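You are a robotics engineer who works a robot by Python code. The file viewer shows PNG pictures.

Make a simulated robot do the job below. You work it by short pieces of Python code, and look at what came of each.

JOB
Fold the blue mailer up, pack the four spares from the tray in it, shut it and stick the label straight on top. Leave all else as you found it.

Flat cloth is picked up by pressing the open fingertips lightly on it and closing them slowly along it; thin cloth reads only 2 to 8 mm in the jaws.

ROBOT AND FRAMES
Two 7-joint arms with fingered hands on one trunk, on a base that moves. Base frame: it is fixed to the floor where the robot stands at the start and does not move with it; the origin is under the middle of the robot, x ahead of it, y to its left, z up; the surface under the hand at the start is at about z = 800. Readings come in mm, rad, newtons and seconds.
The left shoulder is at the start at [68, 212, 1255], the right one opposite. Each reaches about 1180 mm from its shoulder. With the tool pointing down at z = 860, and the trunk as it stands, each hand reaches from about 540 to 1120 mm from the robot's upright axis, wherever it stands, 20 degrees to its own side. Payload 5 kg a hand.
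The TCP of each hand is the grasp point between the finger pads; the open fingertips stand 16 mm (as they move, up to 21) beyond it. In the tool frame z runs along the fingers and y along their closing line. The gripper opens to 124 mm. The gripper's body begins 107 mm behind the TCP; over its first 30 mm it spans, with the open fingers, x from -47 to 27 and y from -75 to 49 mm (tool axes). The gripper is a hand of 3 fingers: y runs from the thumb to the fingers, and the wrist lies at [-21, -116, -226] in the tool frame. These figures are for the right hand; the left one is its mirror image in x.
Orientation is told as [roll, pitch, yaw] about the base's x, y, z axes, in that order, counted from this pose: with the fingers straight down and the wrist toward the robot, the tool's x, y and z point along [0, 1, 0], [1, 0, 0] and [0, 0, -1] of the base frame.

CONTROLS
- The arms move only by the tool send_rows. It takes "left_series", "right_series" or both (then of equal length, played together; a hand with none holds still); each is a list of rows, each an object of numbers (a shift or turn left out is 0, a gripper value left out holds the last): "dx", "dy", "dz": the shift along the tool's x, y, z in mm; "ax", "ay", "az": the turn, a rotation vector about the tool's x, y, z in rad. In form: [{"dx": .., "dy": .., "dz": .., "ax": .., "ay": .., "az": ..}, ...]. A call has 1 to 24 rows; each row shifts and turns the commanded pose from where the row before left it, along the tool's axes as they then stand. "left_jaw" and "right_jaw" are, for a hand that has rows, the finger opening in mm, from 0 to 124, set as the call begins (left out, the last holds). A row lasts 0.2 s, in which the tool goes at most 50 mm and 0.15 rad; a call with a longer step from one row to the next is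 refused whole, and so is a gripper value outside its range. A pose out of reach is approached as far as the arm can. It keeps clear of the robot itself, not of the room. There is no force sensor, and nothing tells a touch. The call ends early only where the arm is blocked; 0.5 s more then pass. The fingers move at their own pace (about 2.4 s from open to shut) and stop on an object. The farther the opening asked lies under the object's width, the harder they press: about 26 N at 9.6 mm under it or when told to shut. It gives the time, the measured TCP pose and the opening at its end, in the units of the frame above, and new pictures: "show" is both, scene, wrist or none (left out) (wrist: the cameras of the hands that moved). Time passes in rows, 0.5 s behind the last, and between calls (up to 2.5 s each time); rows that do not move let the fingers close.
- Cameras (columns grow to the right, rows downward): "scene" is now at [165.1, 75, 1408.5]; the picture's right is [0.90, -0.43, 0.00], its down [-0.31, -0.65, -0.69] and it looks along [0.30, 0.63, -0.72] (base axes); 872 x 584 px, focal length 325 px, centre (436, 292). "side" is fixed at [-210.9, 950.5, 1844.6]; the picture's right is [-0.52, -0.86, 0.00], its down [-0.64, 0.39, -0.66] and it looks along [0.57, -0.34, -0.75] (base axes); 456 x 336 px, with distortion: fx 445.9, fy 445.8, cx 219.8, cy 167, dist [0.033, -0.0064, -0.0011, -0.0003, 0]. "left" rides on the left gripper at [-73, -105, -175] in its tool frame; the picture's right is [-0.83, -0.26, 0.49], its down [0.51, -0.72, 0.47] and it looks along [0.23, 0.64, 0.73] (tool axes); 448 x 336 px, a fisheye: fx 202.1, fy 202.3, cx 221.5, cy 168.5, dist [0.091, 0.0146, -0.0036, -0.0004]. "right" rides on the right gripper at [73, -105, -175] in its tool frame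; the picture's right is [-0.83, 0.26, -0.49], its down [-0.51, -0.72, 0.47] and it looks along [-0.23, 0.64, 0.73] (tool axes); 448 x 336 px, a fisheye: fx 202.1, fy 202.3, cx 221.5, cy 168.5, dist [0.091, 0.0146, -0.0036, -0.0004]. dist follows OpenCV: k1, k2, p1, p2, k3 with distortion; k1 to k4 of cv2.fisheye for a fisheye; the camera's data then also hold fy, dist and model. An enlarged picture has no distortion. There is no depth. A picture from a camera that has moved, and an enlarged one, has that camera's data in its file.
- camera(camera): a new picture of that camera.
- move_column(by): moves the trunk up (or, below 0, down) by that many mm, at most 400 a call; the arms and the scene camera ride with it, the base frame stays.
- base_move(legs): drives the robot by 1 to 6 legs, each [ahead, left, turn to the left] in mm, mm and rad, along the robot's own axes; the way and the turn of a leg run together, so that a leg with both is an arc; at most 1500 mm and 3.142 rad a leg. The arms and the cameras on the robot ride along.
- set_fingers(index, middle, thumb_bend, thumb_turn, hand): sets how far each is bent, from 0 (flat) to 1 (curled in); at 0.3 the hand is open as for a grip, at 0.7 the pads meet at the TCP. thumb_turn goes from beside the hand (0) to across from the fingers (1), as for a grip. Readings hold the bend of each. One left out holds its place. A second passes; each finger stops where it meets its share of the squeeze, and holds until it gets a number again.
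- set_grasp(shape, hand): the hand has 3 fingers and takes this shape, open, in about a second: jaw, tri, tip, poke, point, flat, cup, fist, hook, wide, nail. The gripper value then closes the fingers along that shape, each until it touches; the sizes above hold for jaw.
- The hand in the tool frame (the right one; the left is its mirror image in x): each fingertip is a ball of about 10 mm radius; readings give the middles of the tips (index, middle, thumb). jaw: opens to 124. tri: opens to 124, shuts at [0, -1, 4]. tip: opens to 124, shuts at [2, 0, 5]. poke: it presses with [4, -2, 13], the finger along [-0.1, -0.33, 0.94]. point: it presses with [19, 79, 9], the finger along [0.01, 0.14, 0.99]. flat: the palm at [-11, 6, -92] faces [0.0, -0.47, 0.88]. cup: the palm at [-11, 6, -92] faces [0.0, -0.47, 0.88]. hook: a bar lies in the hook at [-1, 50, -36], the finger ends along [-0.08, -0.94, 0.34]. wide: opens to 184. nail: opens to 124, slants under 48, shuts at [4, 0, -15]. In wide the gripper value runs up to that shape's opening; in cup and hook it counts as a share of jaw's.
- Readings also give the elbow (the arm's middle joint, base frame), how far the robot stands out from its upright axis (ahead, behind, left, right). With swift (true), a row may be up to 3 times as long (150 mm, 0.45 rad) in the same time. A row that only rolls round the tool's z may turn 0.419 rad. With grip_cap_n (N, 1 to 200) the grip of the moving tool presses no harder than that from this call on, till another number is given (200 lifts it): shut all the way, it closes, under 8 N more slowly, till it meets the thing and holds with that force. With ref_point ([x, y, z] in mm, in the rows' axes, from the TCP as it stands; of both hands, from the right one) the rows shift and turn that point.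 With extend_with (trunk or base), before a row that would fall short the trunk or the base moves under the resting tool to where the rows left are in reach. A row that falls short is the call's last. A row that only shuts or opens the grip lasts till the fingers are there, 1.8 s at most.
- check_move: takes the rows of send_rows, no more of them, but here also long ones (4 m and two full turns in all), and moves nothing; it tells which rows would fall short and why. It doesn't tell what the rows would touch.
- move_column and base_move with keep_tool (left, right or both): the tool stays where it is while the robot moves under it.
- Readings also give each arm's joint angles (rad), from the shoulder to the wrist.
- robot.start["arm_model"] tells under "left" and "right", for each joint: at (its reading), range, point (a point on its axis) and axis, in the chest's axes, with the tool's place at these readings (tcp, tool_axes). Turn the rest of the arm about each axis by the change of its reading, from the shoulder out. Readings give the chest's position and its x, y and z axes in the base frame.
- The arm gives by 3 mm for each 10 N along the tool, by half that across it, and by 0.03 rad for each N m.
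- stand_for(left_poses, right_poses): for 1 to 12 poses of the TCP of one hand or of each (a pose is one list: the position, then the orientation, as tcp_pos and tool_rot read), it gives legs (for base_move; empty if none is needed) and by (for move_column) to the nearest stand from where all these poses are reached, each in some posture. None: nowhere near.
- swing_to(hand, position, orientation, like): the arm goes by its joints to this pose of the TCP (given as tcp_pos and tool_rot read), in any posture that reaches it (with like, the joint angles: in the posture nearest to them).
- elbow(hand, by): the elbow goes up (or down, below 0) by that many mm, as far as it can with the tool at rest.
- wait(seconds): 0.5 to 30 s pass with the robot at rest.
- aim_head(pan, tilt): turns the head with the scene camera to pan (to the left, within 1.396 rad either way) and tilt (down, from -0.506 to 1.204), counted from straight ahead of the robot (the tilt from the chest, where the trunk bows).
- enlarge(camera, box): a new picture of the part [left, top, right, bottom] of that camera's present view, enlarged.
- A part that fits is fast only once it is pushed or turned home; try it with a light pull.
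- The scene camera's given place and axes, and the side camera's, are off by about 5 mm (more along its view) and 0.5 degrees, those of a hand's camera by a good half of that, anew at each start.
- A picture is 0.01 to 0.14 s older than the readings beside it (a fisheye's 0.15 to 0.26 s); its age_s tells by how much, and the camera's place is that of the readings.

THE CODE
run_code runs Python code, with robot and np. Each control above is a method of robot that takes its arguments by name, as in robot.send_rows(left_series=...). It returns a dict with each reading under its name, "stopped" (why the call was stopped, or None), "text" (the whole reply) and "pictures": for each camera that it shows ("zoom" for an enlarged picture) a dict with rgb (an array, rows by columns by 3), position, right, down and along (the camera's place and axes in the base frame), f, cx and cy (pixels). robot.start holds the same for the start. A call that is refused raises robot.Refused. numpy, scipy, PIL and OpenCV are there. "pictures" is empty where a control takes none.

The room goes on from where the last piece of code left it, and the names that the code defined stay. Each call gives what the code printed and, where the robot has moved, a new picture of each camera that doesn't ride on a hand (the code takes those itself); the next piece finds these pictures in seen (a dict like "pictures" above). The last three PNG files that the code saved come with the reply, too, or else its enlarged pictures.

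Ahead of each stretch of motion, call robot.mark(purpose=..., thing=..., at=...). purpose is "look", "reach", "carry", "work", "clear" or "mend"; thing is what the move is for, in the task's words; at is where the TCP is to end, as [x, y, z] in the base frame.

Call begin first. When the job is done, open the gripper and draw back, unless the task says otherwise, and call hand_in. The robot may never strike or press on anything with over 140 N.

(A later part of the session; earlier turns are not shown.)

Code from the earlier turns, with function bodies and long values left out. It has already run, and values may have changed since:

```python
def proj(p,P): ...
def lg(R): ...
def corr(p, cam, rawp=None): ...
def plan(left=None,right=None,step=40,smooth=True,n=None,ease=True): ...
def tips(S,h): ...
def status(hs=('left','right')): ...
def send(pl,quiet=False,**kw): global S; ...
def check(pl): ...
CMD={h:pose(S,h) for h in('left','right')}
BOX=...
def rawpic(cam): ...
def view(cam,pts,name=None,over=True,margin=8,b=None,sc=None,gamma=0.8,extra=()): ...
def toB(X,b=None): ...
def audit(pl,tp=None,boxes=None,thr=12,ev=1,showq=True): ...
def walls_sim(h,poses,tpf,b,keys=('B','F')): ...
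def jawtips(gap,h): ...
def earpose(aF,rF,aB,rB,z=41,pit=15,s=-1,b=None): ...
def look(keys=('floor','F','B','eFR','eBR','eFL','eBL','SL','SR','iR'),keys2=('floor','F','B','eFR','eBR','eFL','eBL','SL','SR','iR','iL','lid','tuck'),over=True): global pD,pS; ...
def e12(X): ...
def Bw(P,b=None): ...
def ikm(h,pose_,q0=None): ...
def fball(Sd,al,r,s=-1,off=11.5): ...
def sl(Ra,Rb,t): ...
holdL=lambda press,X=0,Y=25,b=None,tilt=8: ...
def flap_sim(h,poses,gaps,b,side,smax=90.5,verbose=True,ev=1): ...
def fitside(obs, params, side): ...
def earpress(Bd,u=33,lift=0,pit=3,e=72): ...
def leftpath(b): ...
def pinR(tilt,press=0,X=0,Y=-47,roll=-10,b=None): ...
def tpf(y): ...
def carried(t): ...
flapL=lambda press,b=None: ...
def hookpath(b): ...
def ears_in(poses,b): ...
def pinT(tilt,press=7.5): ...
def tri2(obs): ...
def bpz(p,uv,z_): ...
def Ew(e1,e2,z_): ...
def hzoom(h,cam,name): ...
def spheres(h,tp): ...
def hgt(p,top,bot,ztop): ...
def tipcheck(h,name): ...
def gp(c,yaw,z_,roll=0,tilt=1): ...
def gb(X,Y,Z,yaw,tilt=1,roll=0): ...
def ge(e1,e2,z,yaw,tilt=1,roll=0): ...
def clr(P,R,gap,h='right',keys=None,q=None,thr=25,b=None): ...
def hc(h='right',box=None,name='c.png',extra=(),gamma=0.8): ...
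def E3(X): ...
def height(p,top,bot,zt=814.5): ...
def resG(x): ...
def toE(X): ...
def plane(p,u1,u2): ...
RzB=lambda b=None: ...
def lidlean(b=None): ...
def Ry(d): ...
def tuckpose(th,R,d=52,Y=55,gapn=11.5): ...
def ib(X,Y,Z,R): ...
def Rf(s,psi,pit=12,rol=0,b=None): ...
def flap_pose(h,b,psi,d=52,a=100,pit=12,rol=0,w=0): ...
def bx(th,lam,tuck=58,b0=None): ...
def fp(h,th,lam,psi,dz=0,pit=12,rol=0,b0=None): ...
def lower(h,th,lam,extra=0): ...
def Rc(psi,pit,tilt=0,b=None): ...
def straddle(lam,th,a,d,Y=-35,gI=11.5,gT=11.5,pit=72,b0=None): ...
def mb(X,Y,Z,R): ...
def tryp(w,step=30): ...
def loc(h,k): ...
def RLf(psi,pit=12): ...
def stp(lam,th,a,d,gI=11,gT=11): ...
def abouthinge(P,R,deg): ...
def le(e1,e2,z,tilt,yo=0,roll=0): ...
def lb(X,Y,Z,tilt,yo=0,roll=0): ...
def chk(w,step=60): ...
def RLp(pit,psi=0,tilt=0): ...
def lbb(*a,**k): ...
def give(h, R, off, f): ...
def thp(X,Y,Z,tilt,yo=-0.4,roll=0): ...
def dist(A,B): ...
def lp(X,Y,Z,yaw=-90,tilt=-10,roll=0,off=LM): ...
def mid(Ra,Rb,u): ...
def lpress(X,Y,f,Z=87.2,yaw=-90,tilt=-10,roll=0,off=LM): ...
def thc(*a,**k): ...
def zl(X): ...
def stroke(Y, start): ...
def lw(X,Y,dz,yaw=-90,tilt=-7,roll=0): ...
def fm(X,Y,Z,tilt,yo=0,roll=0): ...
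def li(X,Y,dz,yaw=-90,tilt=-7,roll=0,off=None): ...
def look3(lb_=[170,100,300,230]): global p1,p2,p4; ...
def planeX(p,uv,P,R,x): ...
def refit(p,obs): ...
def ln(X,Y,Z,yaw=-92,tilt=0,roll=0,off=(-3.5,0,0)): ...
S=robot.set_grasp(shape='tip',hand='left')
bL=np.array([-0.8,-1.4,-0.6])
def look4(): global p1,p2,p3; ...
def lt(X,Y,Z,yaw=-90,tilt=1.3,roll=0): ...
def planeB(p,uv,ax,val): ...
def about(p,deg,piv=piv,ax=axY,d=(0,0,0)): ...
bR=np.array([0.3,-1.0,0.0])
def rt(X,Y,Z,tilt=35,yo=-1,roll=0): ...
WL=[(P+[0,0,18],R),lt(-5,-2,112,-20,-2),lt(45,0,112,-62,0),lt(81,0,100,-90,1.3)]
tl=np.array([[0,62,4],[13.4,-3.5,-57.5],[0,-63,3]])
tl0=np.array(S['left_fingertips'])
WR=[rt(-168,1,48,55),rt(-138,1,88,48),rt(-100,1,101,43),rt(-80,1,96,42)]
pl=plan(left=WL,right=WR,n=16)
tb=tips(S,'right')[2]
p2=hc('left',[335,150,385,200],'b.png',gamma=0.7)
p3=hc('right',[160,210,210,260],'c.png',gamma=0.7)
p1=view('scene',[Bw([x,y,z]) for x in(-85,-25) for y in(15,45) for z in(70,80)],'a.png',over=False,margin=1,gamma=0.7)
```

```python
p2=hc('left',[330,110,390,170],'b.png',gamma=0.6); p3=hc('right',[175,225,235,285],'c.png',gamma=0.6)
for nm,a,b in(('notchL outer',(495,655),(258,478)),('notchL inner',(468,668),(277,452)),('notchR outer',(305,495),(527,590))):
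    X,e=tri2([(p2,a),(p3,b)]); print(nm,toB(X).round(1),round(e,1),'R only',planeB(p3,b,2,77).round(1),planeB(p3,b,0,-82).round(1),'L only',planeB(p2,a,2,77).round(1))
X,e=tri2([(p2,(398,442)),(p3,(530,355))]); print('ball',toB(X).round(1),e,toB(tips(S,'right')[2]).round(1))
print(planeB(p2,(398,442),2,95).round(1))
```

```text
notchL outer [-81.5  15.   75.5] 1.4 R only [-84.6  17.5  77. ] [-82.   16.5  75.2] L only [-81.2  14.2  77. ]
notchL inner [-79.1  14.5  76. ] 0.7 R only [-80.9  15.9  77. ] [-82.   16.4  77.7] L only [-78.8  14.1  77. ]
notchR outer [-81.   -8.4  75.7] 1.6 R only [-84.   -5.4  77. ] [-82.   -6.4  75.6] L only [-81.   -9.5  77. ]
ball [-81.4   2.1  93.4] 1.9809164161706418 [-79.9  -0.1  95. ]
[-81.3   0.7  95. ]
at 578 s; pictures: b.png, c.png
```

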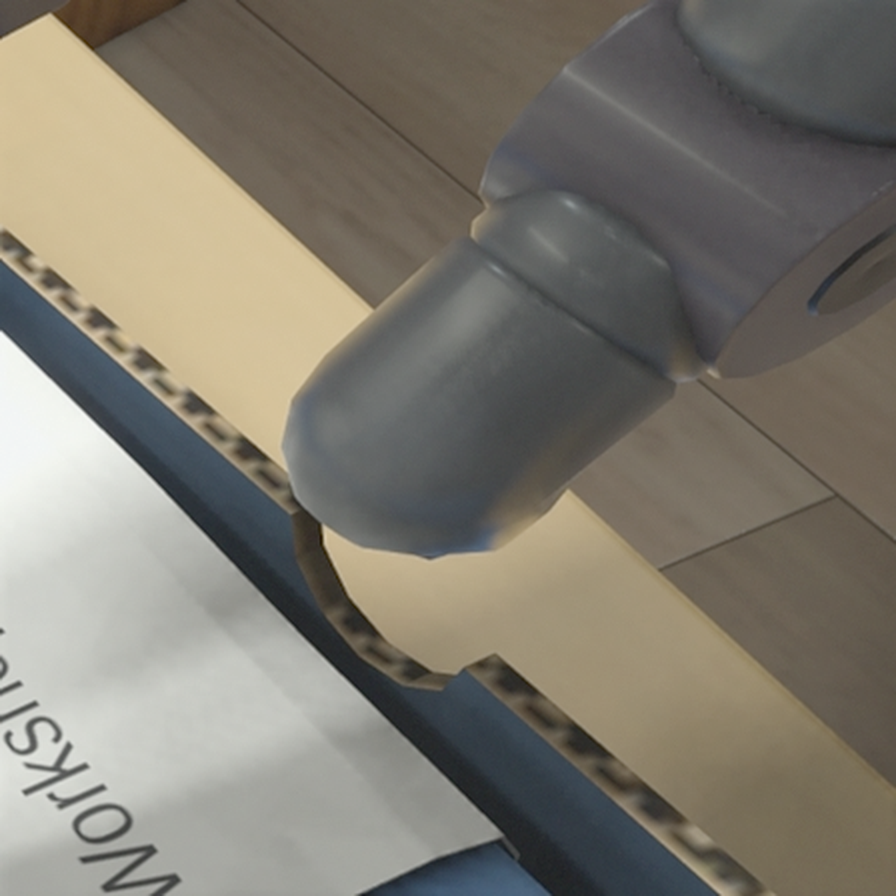

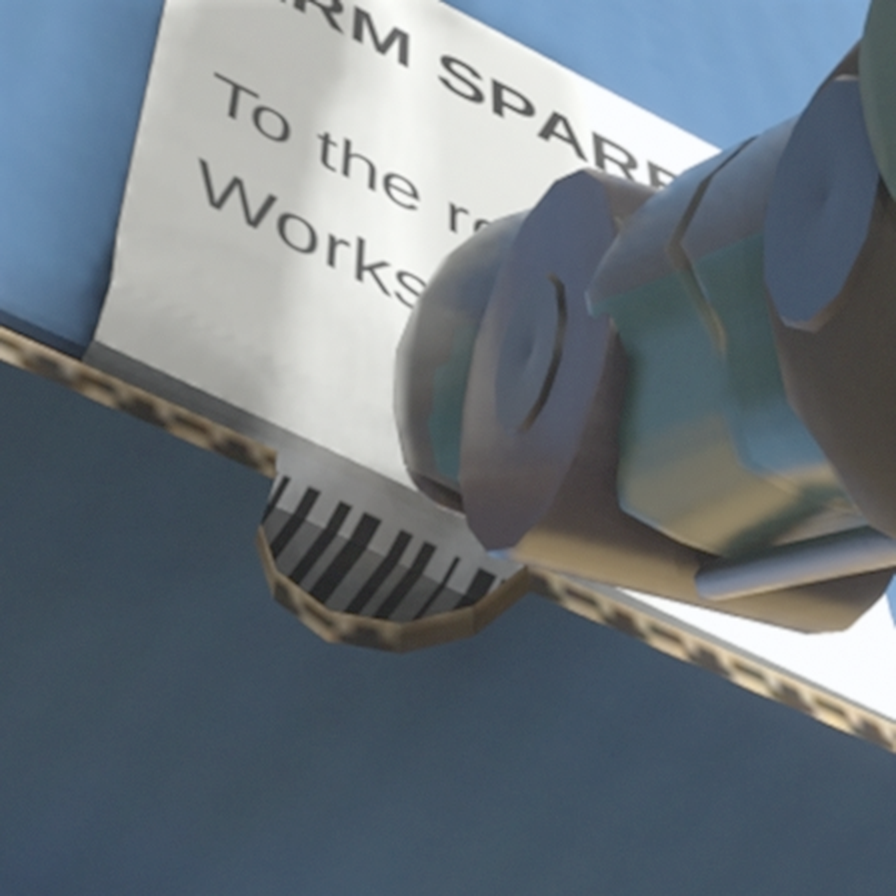

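```python
WL=[lt(82.5,0,90,-90,1.0),lt(82.5,0.7,85,-90,1.0),lt(82.5,2.2,80,-90,1.0)]
WR=[rt(-78,2.5,91,42),rt(-76,2.5,86,42),rt(-75.5,2.5,83.5,42)]
pl=plan(left=WL,right=WR,n=6)
robot.mark(purpose='mend',thing='lid',at=WR[-1][0].round().tolist())
send(pl)
print(toB(tips(S,'left')+bL).round(1),toB(tips(S,'right')+bR).round(1))
def look5():
    global p1,p2,p3
    p1=view('scene',[Bw([x,y,z]) for x in(-90,100) for y in(-135,135) for z in(0,130)],'a.png',over=False,margin=3,gamma=0.7)
    tb=tips(S,'right')[2]
    for h,nm,w in(('left','b.png',35),('right','c.png',35)):
        rp=rawpic(h); uv=proj(corr(rp,h),np.array([tb-[0,0,10]]))[0]; uv=np.clip(uv,[w,w],[448-w,336-w])
        p=hc(h,[uv[0]-w,uv[1]-w,uv[0]+w,uv[1]+w],nm,gamma=0.6)
        if h=='left': p2=p
        else: p3=p
look5()
```

```text
left P [478.1 524.8 891.2] err [ 1.2 -0.7  6.9] [1.  0.5 0.2] gap 105.4 bend [0.35, 0.93, 0.37, 0.98] elb [81.5, 839.2, 1242.1] 
   tips [[501.4, 467.2, 886.4], [487.2, 533.2, 948.2], [453.4, 581.9, 887.0]] tool [[-0.7, 62.1, 4.7], [11.5, -4.4, -57.0], [-0.8, -62.2, 4.3]] 
   q [1.484, 0.443, -1.676, 1.29, 1.885, -0.805, -0.86]
right P [360.1 476.6 917.1] err [0.8 0.1 0.1] [ 0.2 -0.  -0.2] gap 67.7 bend [0.48, 0.48, 0.48, 1.0] elb [-50.6, -16.0, 918.7] 
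   tips [[389.9, 498.8, 942.9], [399.4, 474.8, 942.8], [331.2, 465.0, 883.4]] tool [[9.9, 43.9, 4.9], [-15.9, 44.0, 5.0], [-0.4, -45.7, 4.1]] 
   q [0.218, 0.424, -0.675, 2.107, 2.443, 0.878, -2.11]
[[ 82.5 -60.9  85.3]
 [ 94.6   5.5 147.1]
 [ 82.   63.4  85.9]] [[ -7.2  10.8 142.4]
 [ -7.6 -15.  142.3]
 [-74.4   2.1  82.9]]
at 580 s; pictures: scene, side, a.png, b.png, c.png
```

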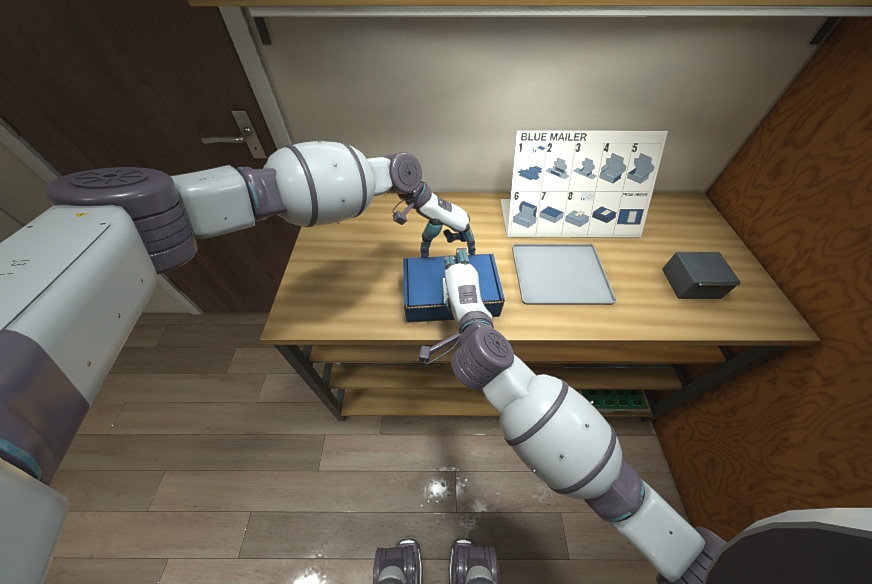

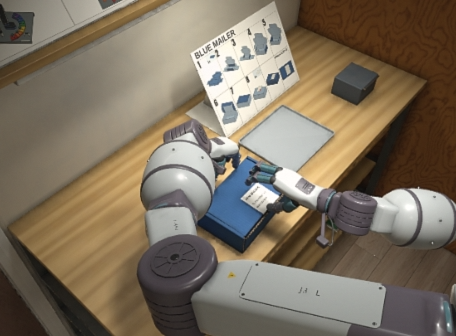

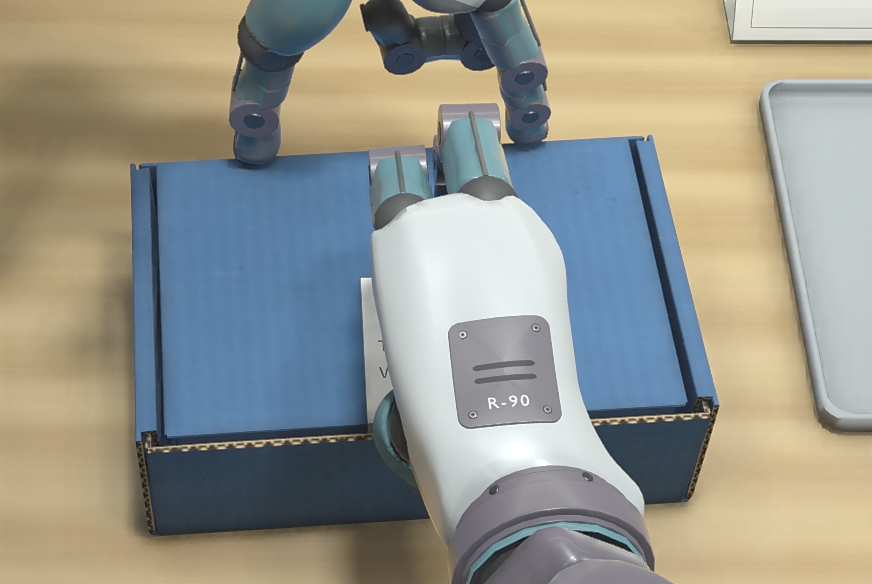

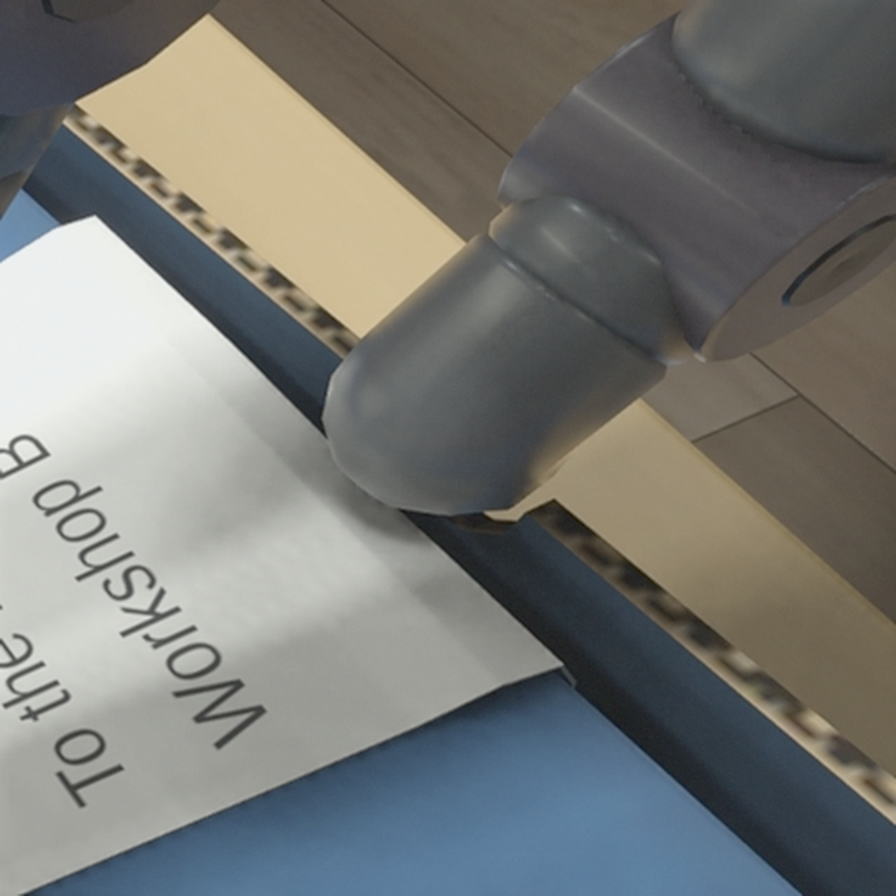

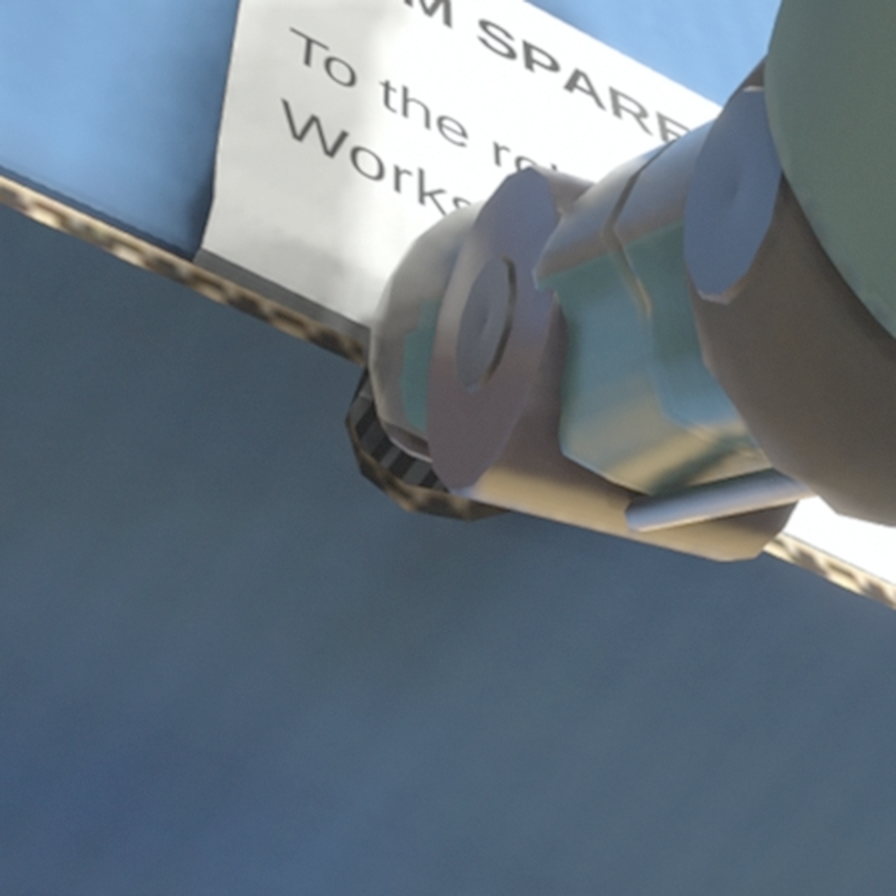

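```python
pl={'right':[rt(-73,2.5,82.3,42),rt(-69.5,2.5,82,42),rt(-66,2.5,82,42),rt(-62.5,2.5,82.3,42)]}
send(pl); status(('left',))
print(toB(tips(S,'left')+bL).round(1),toB(tips(S,'right')+bR).round(1))
look5()
```

```text
right P [368.9 480.3 918.6] err [-2.4 -1.2  2.8] [-0.1  0.8 -0.3] gap 72.5 bend [0.48, 0.48, 0.46, 1.0] elb [-41.9, -8.2, 919.4] 
   tips [[399.1, 502.6, 943.9], [408.6, 478.5, 943.8], [336.0, 466.6, 883.2]] tool [[9.9, 43.9, 4.9], [-15.9, 44.0, 5.0], [-1.0, -50.1, 3.1]] 
   q [0.241, 0.415, -0.674, 2.091, 2.482, 0.888, -2.133]
left P [478.  526.1 892.2] err [1.1 0.6 7.9] [0.7 0.1 0.1] gap 103.6 bend [0.37, 0.97, 0.37, 0.99] elb [76.7, 840.0, 1243.2] 
   tips [[502.5, 471.5, 888.5], [487.2, 534.6, 955.9], [456.6, 585.0, 888.1]] tool [[1.7, 59.8, 4.0], [12.0, -4.0, -63.7], [2.8, -62.6, 3.8]] 
   q [1.478, 0.447, -1.669, 1.288, 1.888, -0.803, -0.874]
[[ 85.2 -57.4  87.4]
 [ 95.2   6.8 154.8]
 [ 86.1  65.   87. ]] [[  2.7  10.8 143.4]
 [  2.3 -15.  143.3]
 [-69.4   1.7  82.7]]
at 582 s; pictures: scene, side, a.png, b.png, c.png
```

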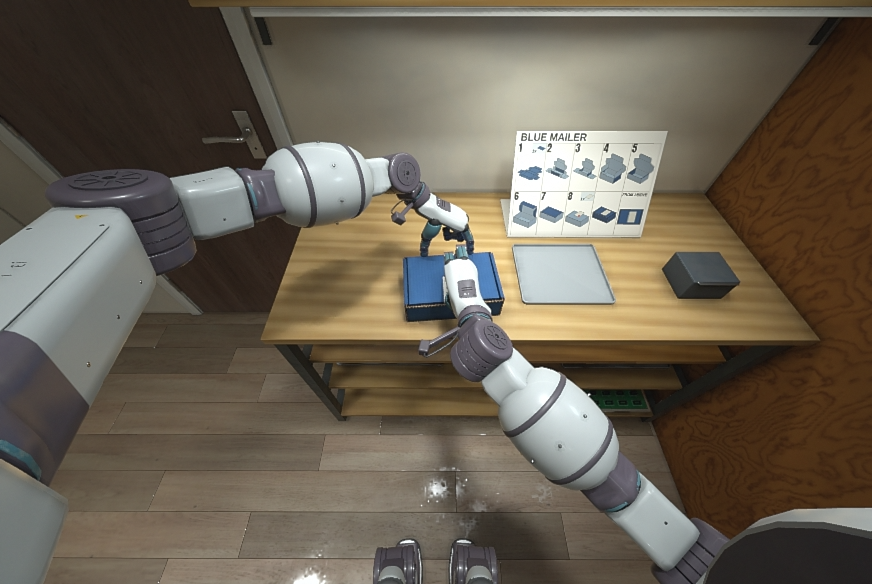

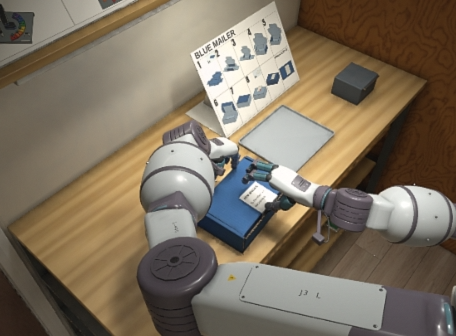

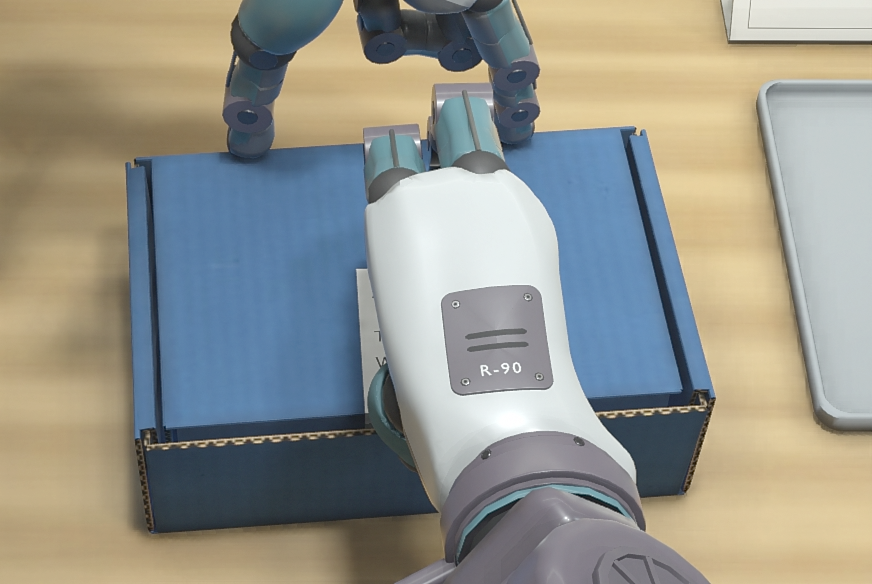

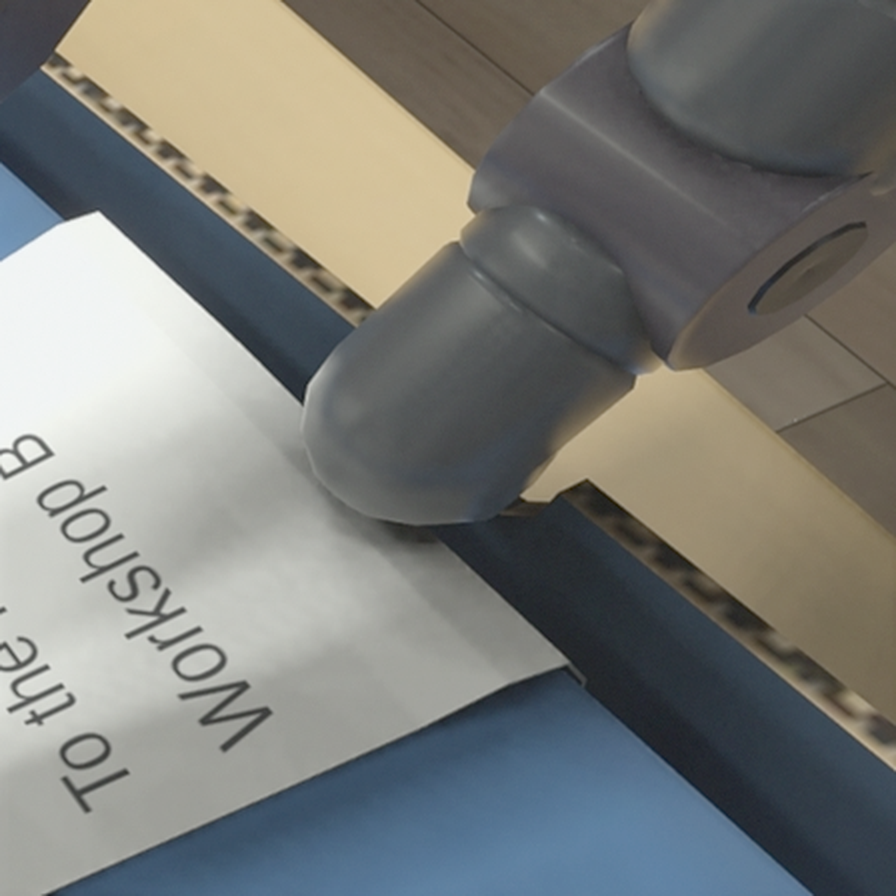

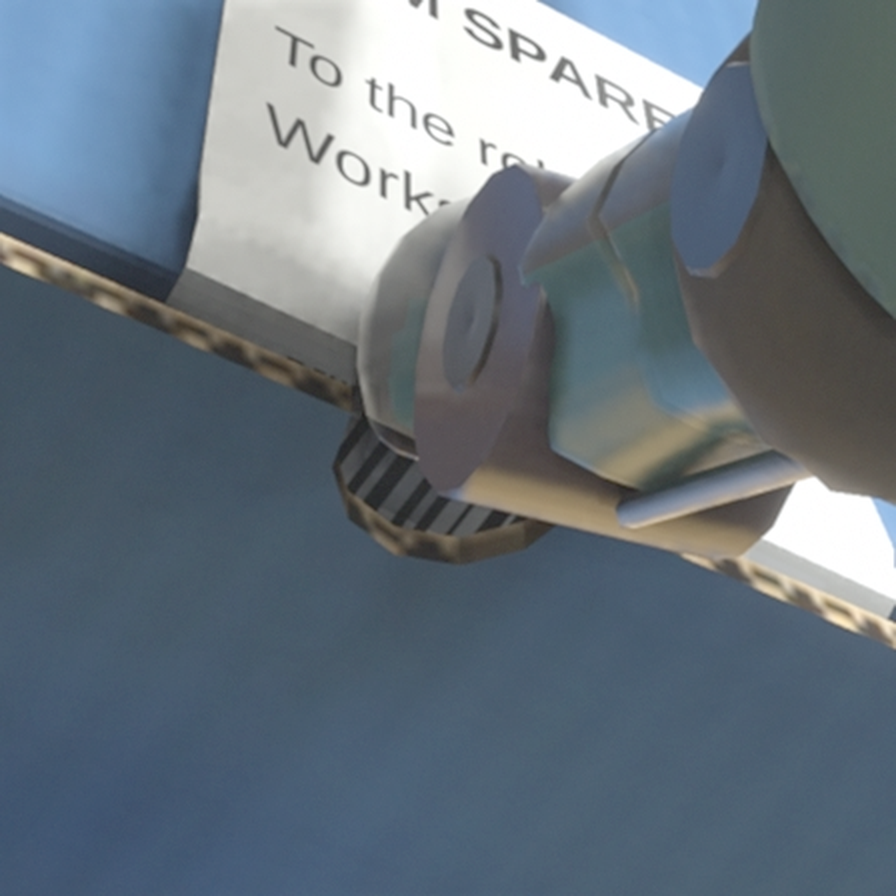

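```python
pl={'right':[rt(-62.5+0.07*d,2.5,82.3+d,42) for d in(1.5,3.5,6,8.5,11,13,14)]}
robot.mark(purpose='mend',thing='lid',at=pl['right'][-1][0].round().tolist())
send(pl); status(('left',))
print(toB(tips(S,'left')+bL).round(1),toB(tips(S,'right')+bR).round(1))
look5()
```

```text
right P [372.1 482.1 929.6] err [-0.1  0.2 -0.2] [-0.4  0.2 -0.3] gap 68.3 bend [0.48, 0.48, 0.48, 0.99] elb [-34.2, -8.0, 921.1] 
   tips [[402.1, 504.5, 955.1], [411.6, 480.5, 955.2], [343.4, 470.4, 896.9]] tool [[9.9, 43.9, 4.9], [-15.9, 44.0, 5.0], [-0.4, -44.9, 3.8]] 
   q [0.258, 0.419, -0.675, 2.105, 2.496, 0.904, -2.149]
left P [480.  526.1 892.4] err [3.1 0.6 8.1] [ 0.5 -0.2 -0.4] gap 105.5 bend [0.36, 0.94, 0.36, 1.0] elb [75.8, 837.3, 1237.3] 
   tips [[503.7, 469.6, 887.3], [489.3, 534.7, 950.9], [461.5, 587.0, 887.8]] tool [[0.7, 61.2, 5.7], [12.3, -3.9, -58.5], [5.7, -63.4, 4.0]] 
   q [1.475, 0.449, -1.665, 1.288, 1.892, -0.805, -0.888]
[[ 85.6 -59.6  86.2]
 [ 97.2   6.1 149.8]
 [ 91.4  65.   86.7]] [[  6.2  11.4 154.6]
 [  5.7 -14.4 154.7]
 [-61.1   2.4  96.4]]
at 584 s; pictures: scene, side, a.png, b.png, c.png
```

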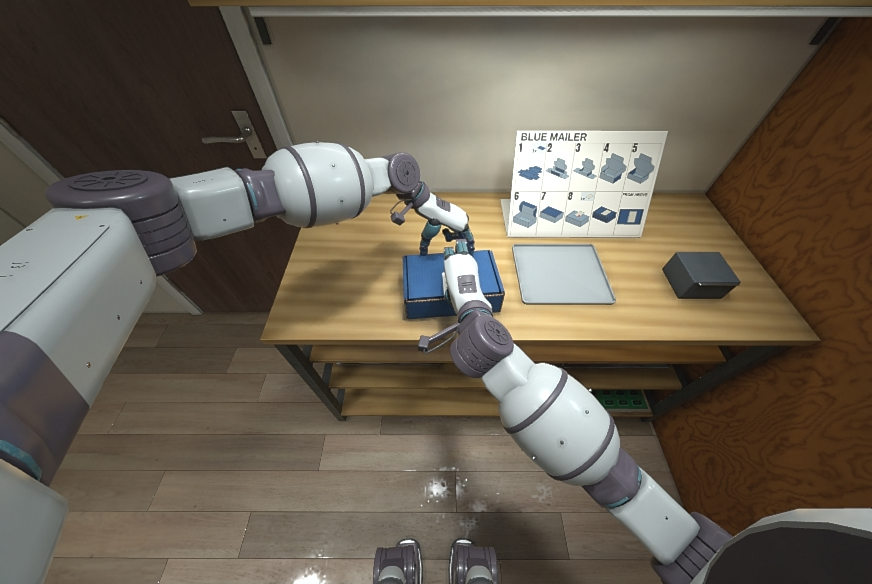

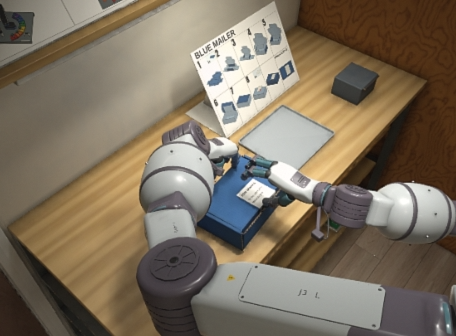

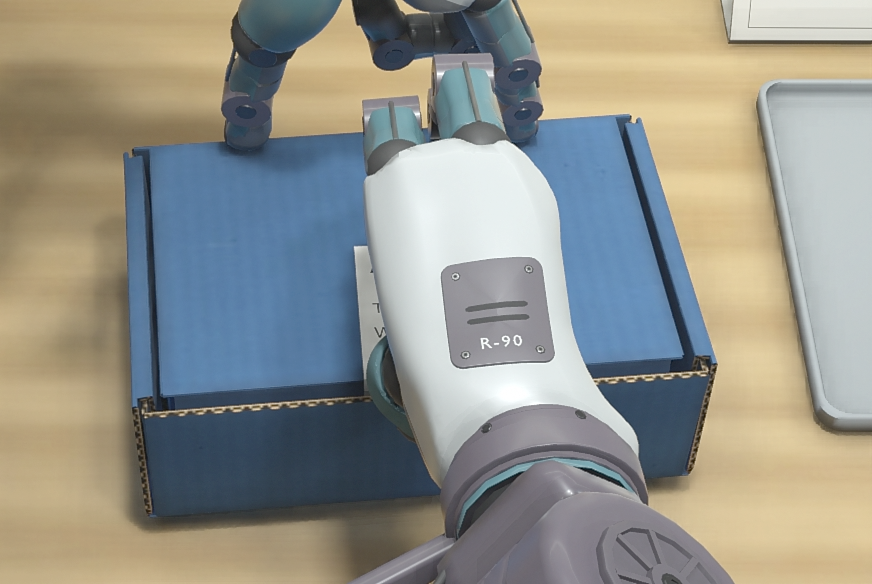

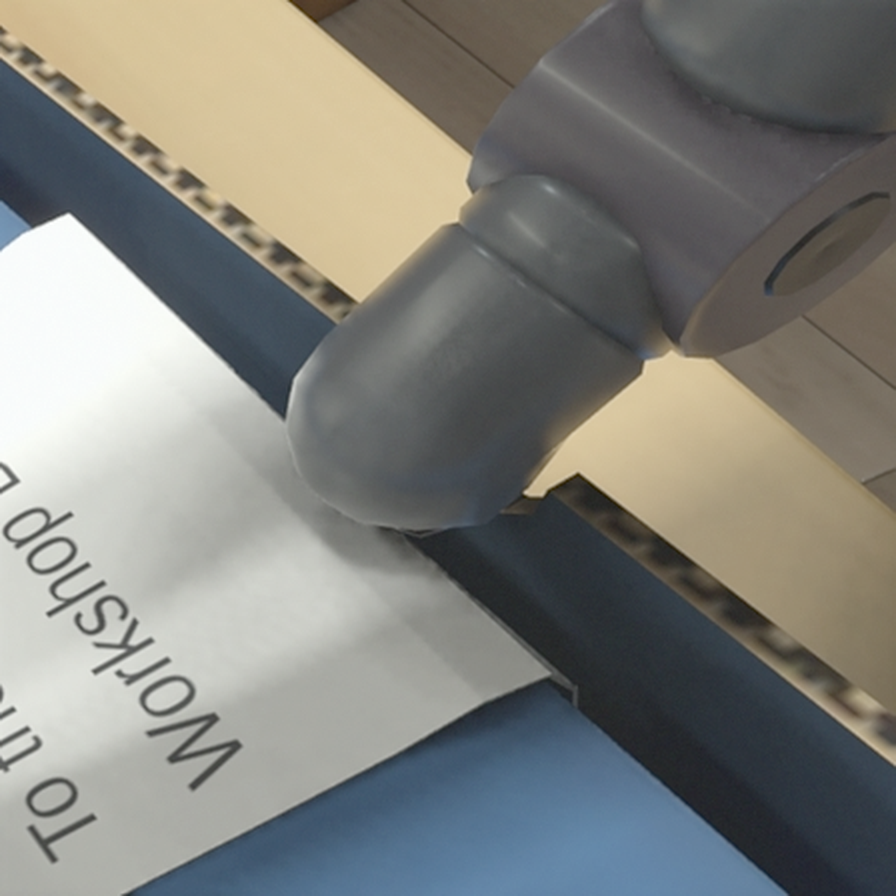

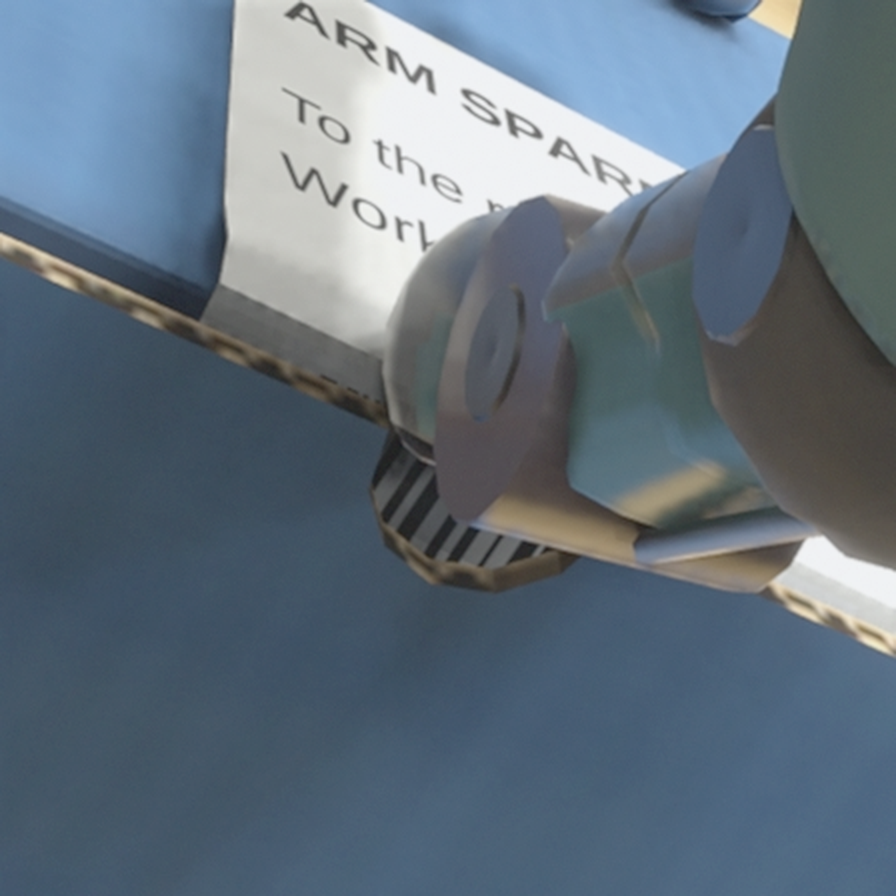

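```python
plr=[rt(-62,2.5,93,42),rt(-63,2.5,89.5,42),rt(-65,2.5,86,42),rt(-68,2.5,83.5,42),rt(-72,2.5,83,42),rt(-75,2.5,83.5,42)]
L0_=CMD['left']; pll=[L0_,lt(82,2,80.5,-90,1.0),lt(81.3,2,81.5,-90,1.0),lt(80.5,1.5,83,-90,1.0),lt(80,1,85,-90,1.0),lt(80,0.5,88,-90,1.0)]
LIw=np.array([-0.7,62.1,4.7])
def lf(X,Y,Z,tilt=14,yaw=-90,roll=0): return ln(X,Y,Z,yaw,tilt,roll,LIw)
CMDs=dict(CMD); CMD['left']=pll[-1]; CMD['right']=plr[-1]
WL=[lt(78,8,108,-90,1.0),lf(45,20,122,4),lf(-20,62,128,10),lf(-70,60,112,14),lf(-81.5,56,96,14)]
pl2=plan(left=WL,n=14); CMD.update(CMDs)
pl={'left':pll+pl2['left'],'right':plr+[plr[-1]]*14}
check(pl); audit(pl,thr=8)
```

```text
20 rows: every row is in reach
left fingertips at the last pose, as now bent (base frame): [[306.0, 514.0, 896.0], [286.0, 590.0, 942.0], [265.0, 627.0, 868.0]]
right fingertips at the last pose, as now bent (base frame): [[390.0, 498.0, 943.0], [399.0, 475.0, 943.0], [331.0, 466.0, 884.0]]
0 l B -8 index; l lid -8 index
1 l B -7 index; l lid -7 index; r lid 5 thumb; r tuck 6 thumb
2 l B -6 index; l lid -6 index; r F 6 thumb; r lid 2 thumb; r tuck 2 thumb
3 l B -5 thumb; l lid -5 thumb; r F 3 thumb; r lid -1 thumb; r tuck -1 thumb
4 l B -4 thumb; l lid -4 thumb; r F 1 thumb; r lid -0 thumb; r tuck -0 thumb
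5 l B -1 thumb; l lid -1 thumb; r F -1 thumb; r lid 2 thumb; r tuck 2 thumb
6 r F -1 thumb; r lid 2 thumb; r tuck 2 thumb
7 r F -1 thumb; r lid 2 thumb; r tuck 2 thumb
8 r F -1 thumb; r lid 2 thumb; r tuck 2 thumb
9 r F -1 thumb; r lid 2 thumb; r tuck 2 thumb
10 hands 39 index/index; r F -1 thumb; r lid 2 thumb; r tuck 2 thumb
11 hands 30 index/index; r F -1 thumb; r lid 2 thumb; r tuck 2 thumb
12 hands 23 index/index; r F -1 thumb; r lid 2 thumb; r tuck 2 thumb
13 hands 23 index/index; r F -1 thumb; r lid 2 thumb; r tuck 2 thumb
14 hands 30 index/index; r F -1 thumb; r lid 2 thumb; r tuck 2 thumb
15 hands 40 index/index; r F -1 thumb; r lid 2 thumb; r tuck 2 thumb
16 r F -1 thumb; r lid 2 thumb; r tuck 2 thumb
17 r F -1 thumb; r lid 2 thumb; r tuck 2 thumb
18 hands 35 index/thumb; r F -1 thumb; r lid 2 thumb; r tuck 2 thumb
19 hands 33 index/thumb; l F 7 index; r F -1 thumb; r lid 2 thumb; r tuck 2 thumb
left q end [ 1.3   0.9  -1.61  1.82  1.95 -0.58 -1.01] min margin 0.69 j 4 elb [-108.  967. 1223.]
right q end [ 0.22  0.42 -0.67  2.1   2.45  0.87 -2.11] min margin 0.38 j 5 elb [-52. -16. 922.]
at 584 s; pictures: scene, side
```

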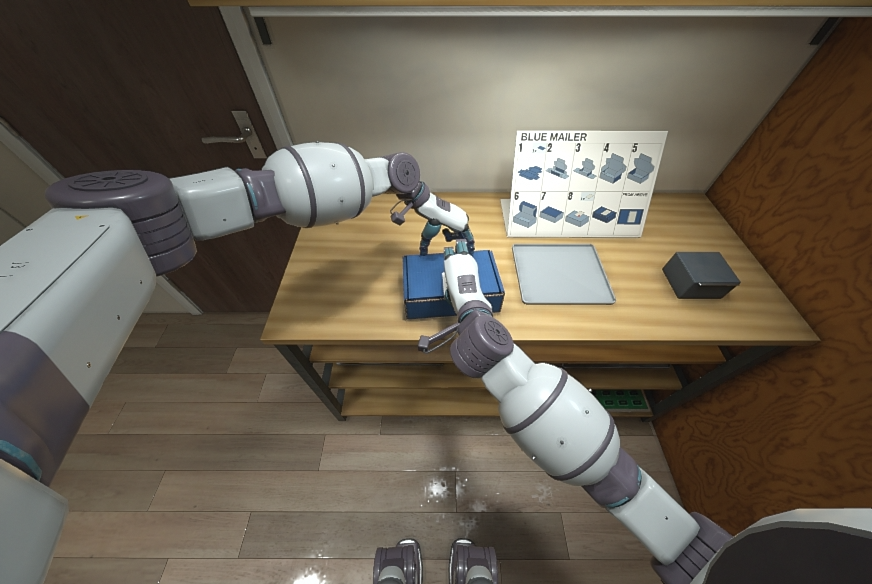

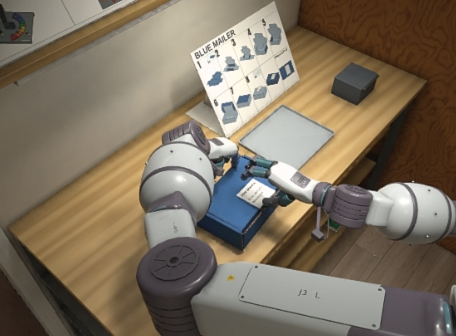

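```python
robot.mark(purpose='mend',thing='blue mailer',at=pl['left'][-1][0].round().tolist())
send(pl)
print(toB(tips(S,'left')+bL).round(1),toB(tips(S,'right')+bR).round(1))
look5(); p5=hc('left',None,'b.png',gamma=0.6)
```

```text
left P [284.3 569.3 885.4] err [ 2.  -0.2 -1.2] [ 0.2 -0.1  0.1] gap 103.8 bend [0.35, 0.93, 0.37, 0.98] elb [-110.2, 967.8, 1223.0] 
   tips [[308.2, 512.5, 895.0], [288.8, 590.2, 939.8], [261.4, 625.2, 867.5]] tool [[0.3, 62.1, 5.4], [12.3, -4.0, -57.0], [0.2, -62.9, 2.9]] 
   q [1.293, 0.899, -1.604, 1.826, 1.925, -0.578, -0.99]
right P [359.3 476.6 916.8] err [-0.5 -0.1 -0.2] [-0.1  0.2 -0.3] gap 70.2 bend [0.48, 0.48, 0.47, 1.0] elb [-53.5, -14.6, 920.1] 
   tips [[389.3, 498.8, 942.4], [398.7, 474.8, 942.4], [329.9, 465.1, 883.1]] tool [[9.9, 43.9, 4.9], [-15.9, 44.0, 5.0], [-0.1, -46.0, 4.0]] 
   q [0.213, 0.421, -0.672, 2.108, 2.447, 0.878, -2.119]
[[-78.7  54.8  93.9]
 [-66.9 134.  138.7]
 [-78.9 176.8  66.4]] [[ -7.8  11.1 141.9]
 [ -8.3 -14.7 141.9]
 [-75.6   2.7  82.6]]
at 589 s; pictures: scene, side, a.png, c.png, b.png
```

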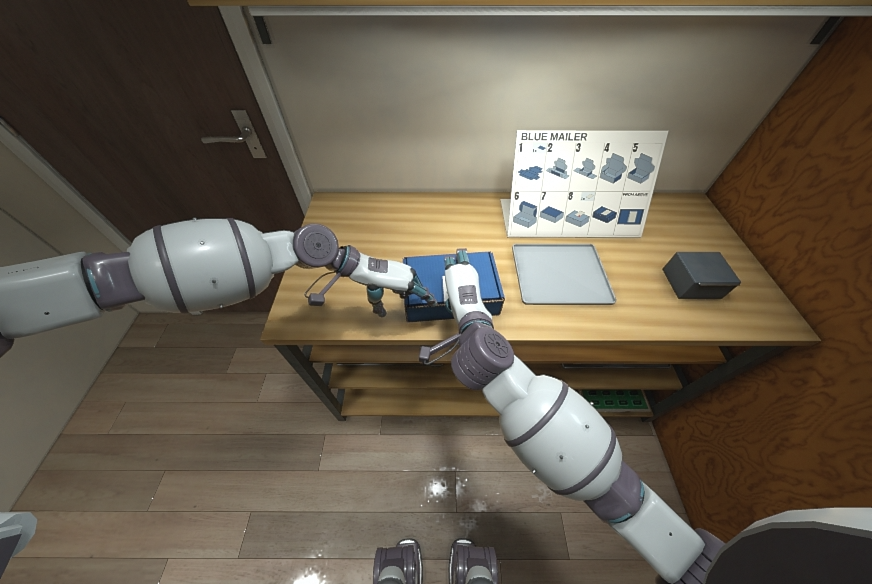

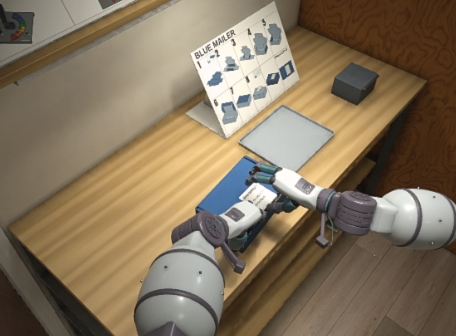

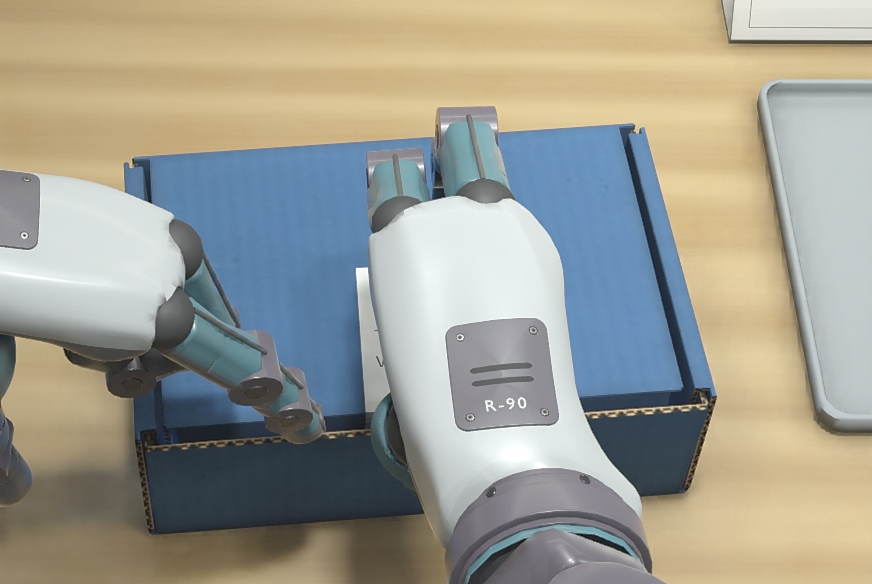

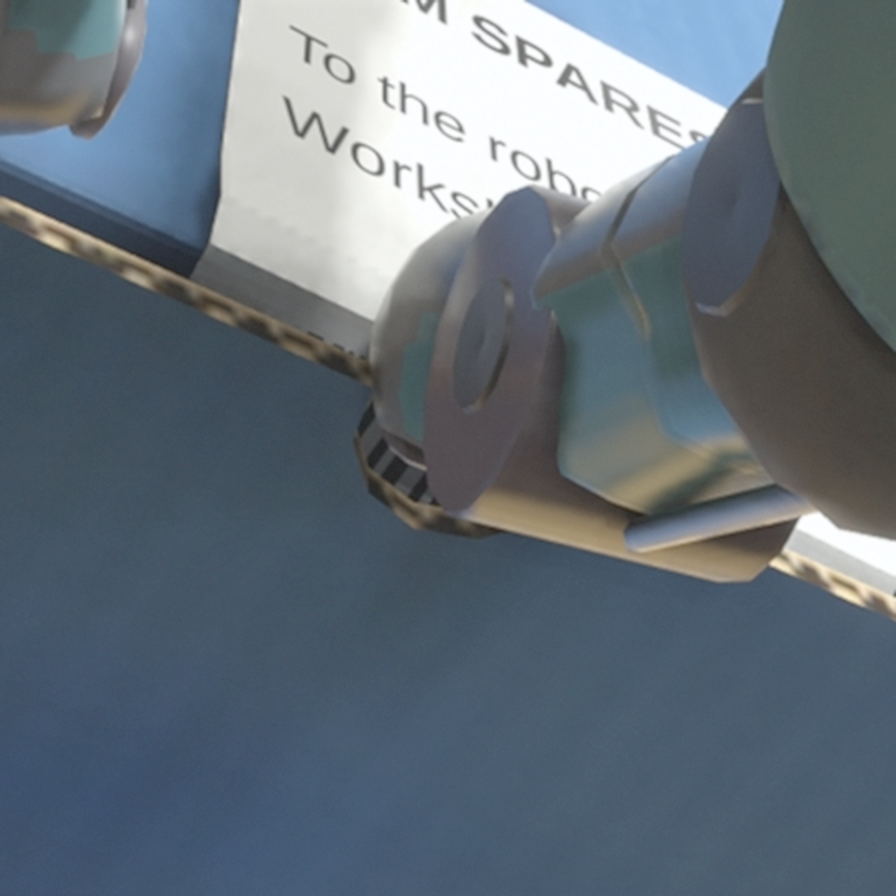

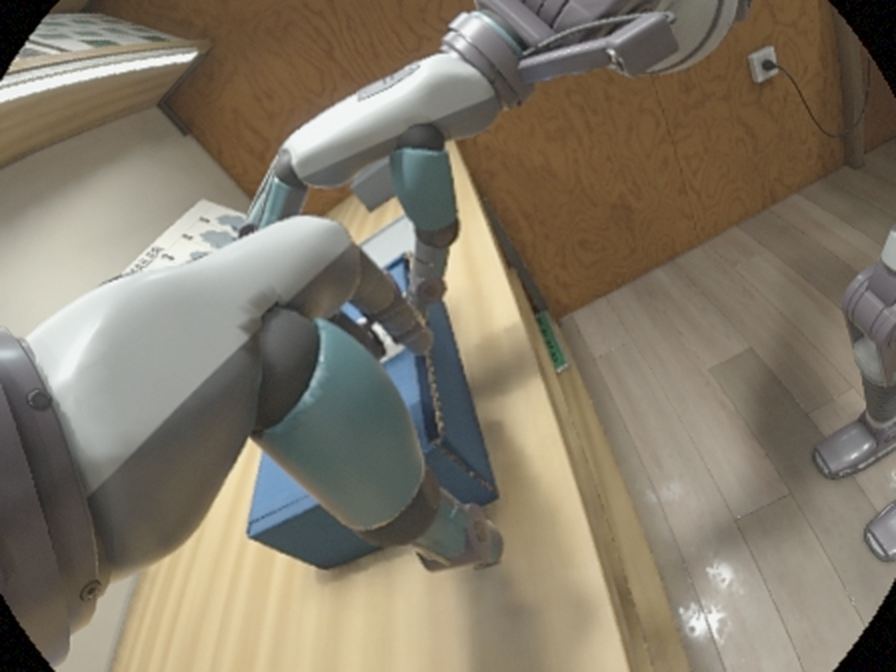

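```python
old=dict(BOX)
refit(p1,{'BLs':(125,163),'BRs':(645,128),'FLs':(136,441),'FRs':(716,399),'FLb':(150,533),'FRb':(686,493)})
for nm,uv,z in (('wall',(340,435),77),('wall2',(230,443),77),('lidF',(340,417),73.5),('lidFR',(683,391),73.5),('lidBL',(150,157),77),('foldL',(366,413),74)): print(nm,toB(bpz(p1,uv,800.5+z)).round(1))
print(toB(tips(S,'left')+bL).round(1),toB(tips(S,'right')+bR).round(1))
p2=hc('left',[185,140,245,200],'b.png',gamma=0.6); p3=hc('right',[135,185,215,265],'c.png',gamma=0.6)
for p in(p2,p3): print(2*proj(p,np.array([tips(S,'left')[0]+bL,Bw([-81,55,77])])).round())
```

```text
BOX [403.7 492.3] 23.27 res 1.0
wall [-79.9  39.1  77. ]
wall2 [-79.6  84.9  77. ]
lidF [-68.3  37.9  73.5]
lidFR [ -68.5 -108.8   73.5]
lidBL [ 84.5 111.6  77. ]
foldL [-67.7  26.8  74. ]
[[-81.   55.4  93.9]
 [-68.2 134.4 138.7]
 [-79.5 177.3  66.4]] [[-10.8  10.7 141.9]
 [-11.6 -15.1 141.9]
 [-78.7   3.2  82.6]]
[[356. 444.]
 [466. 562.]]
[[454. 356.]
 [358. 516.]]
at 589 s; pictures: b.png, c.png
```

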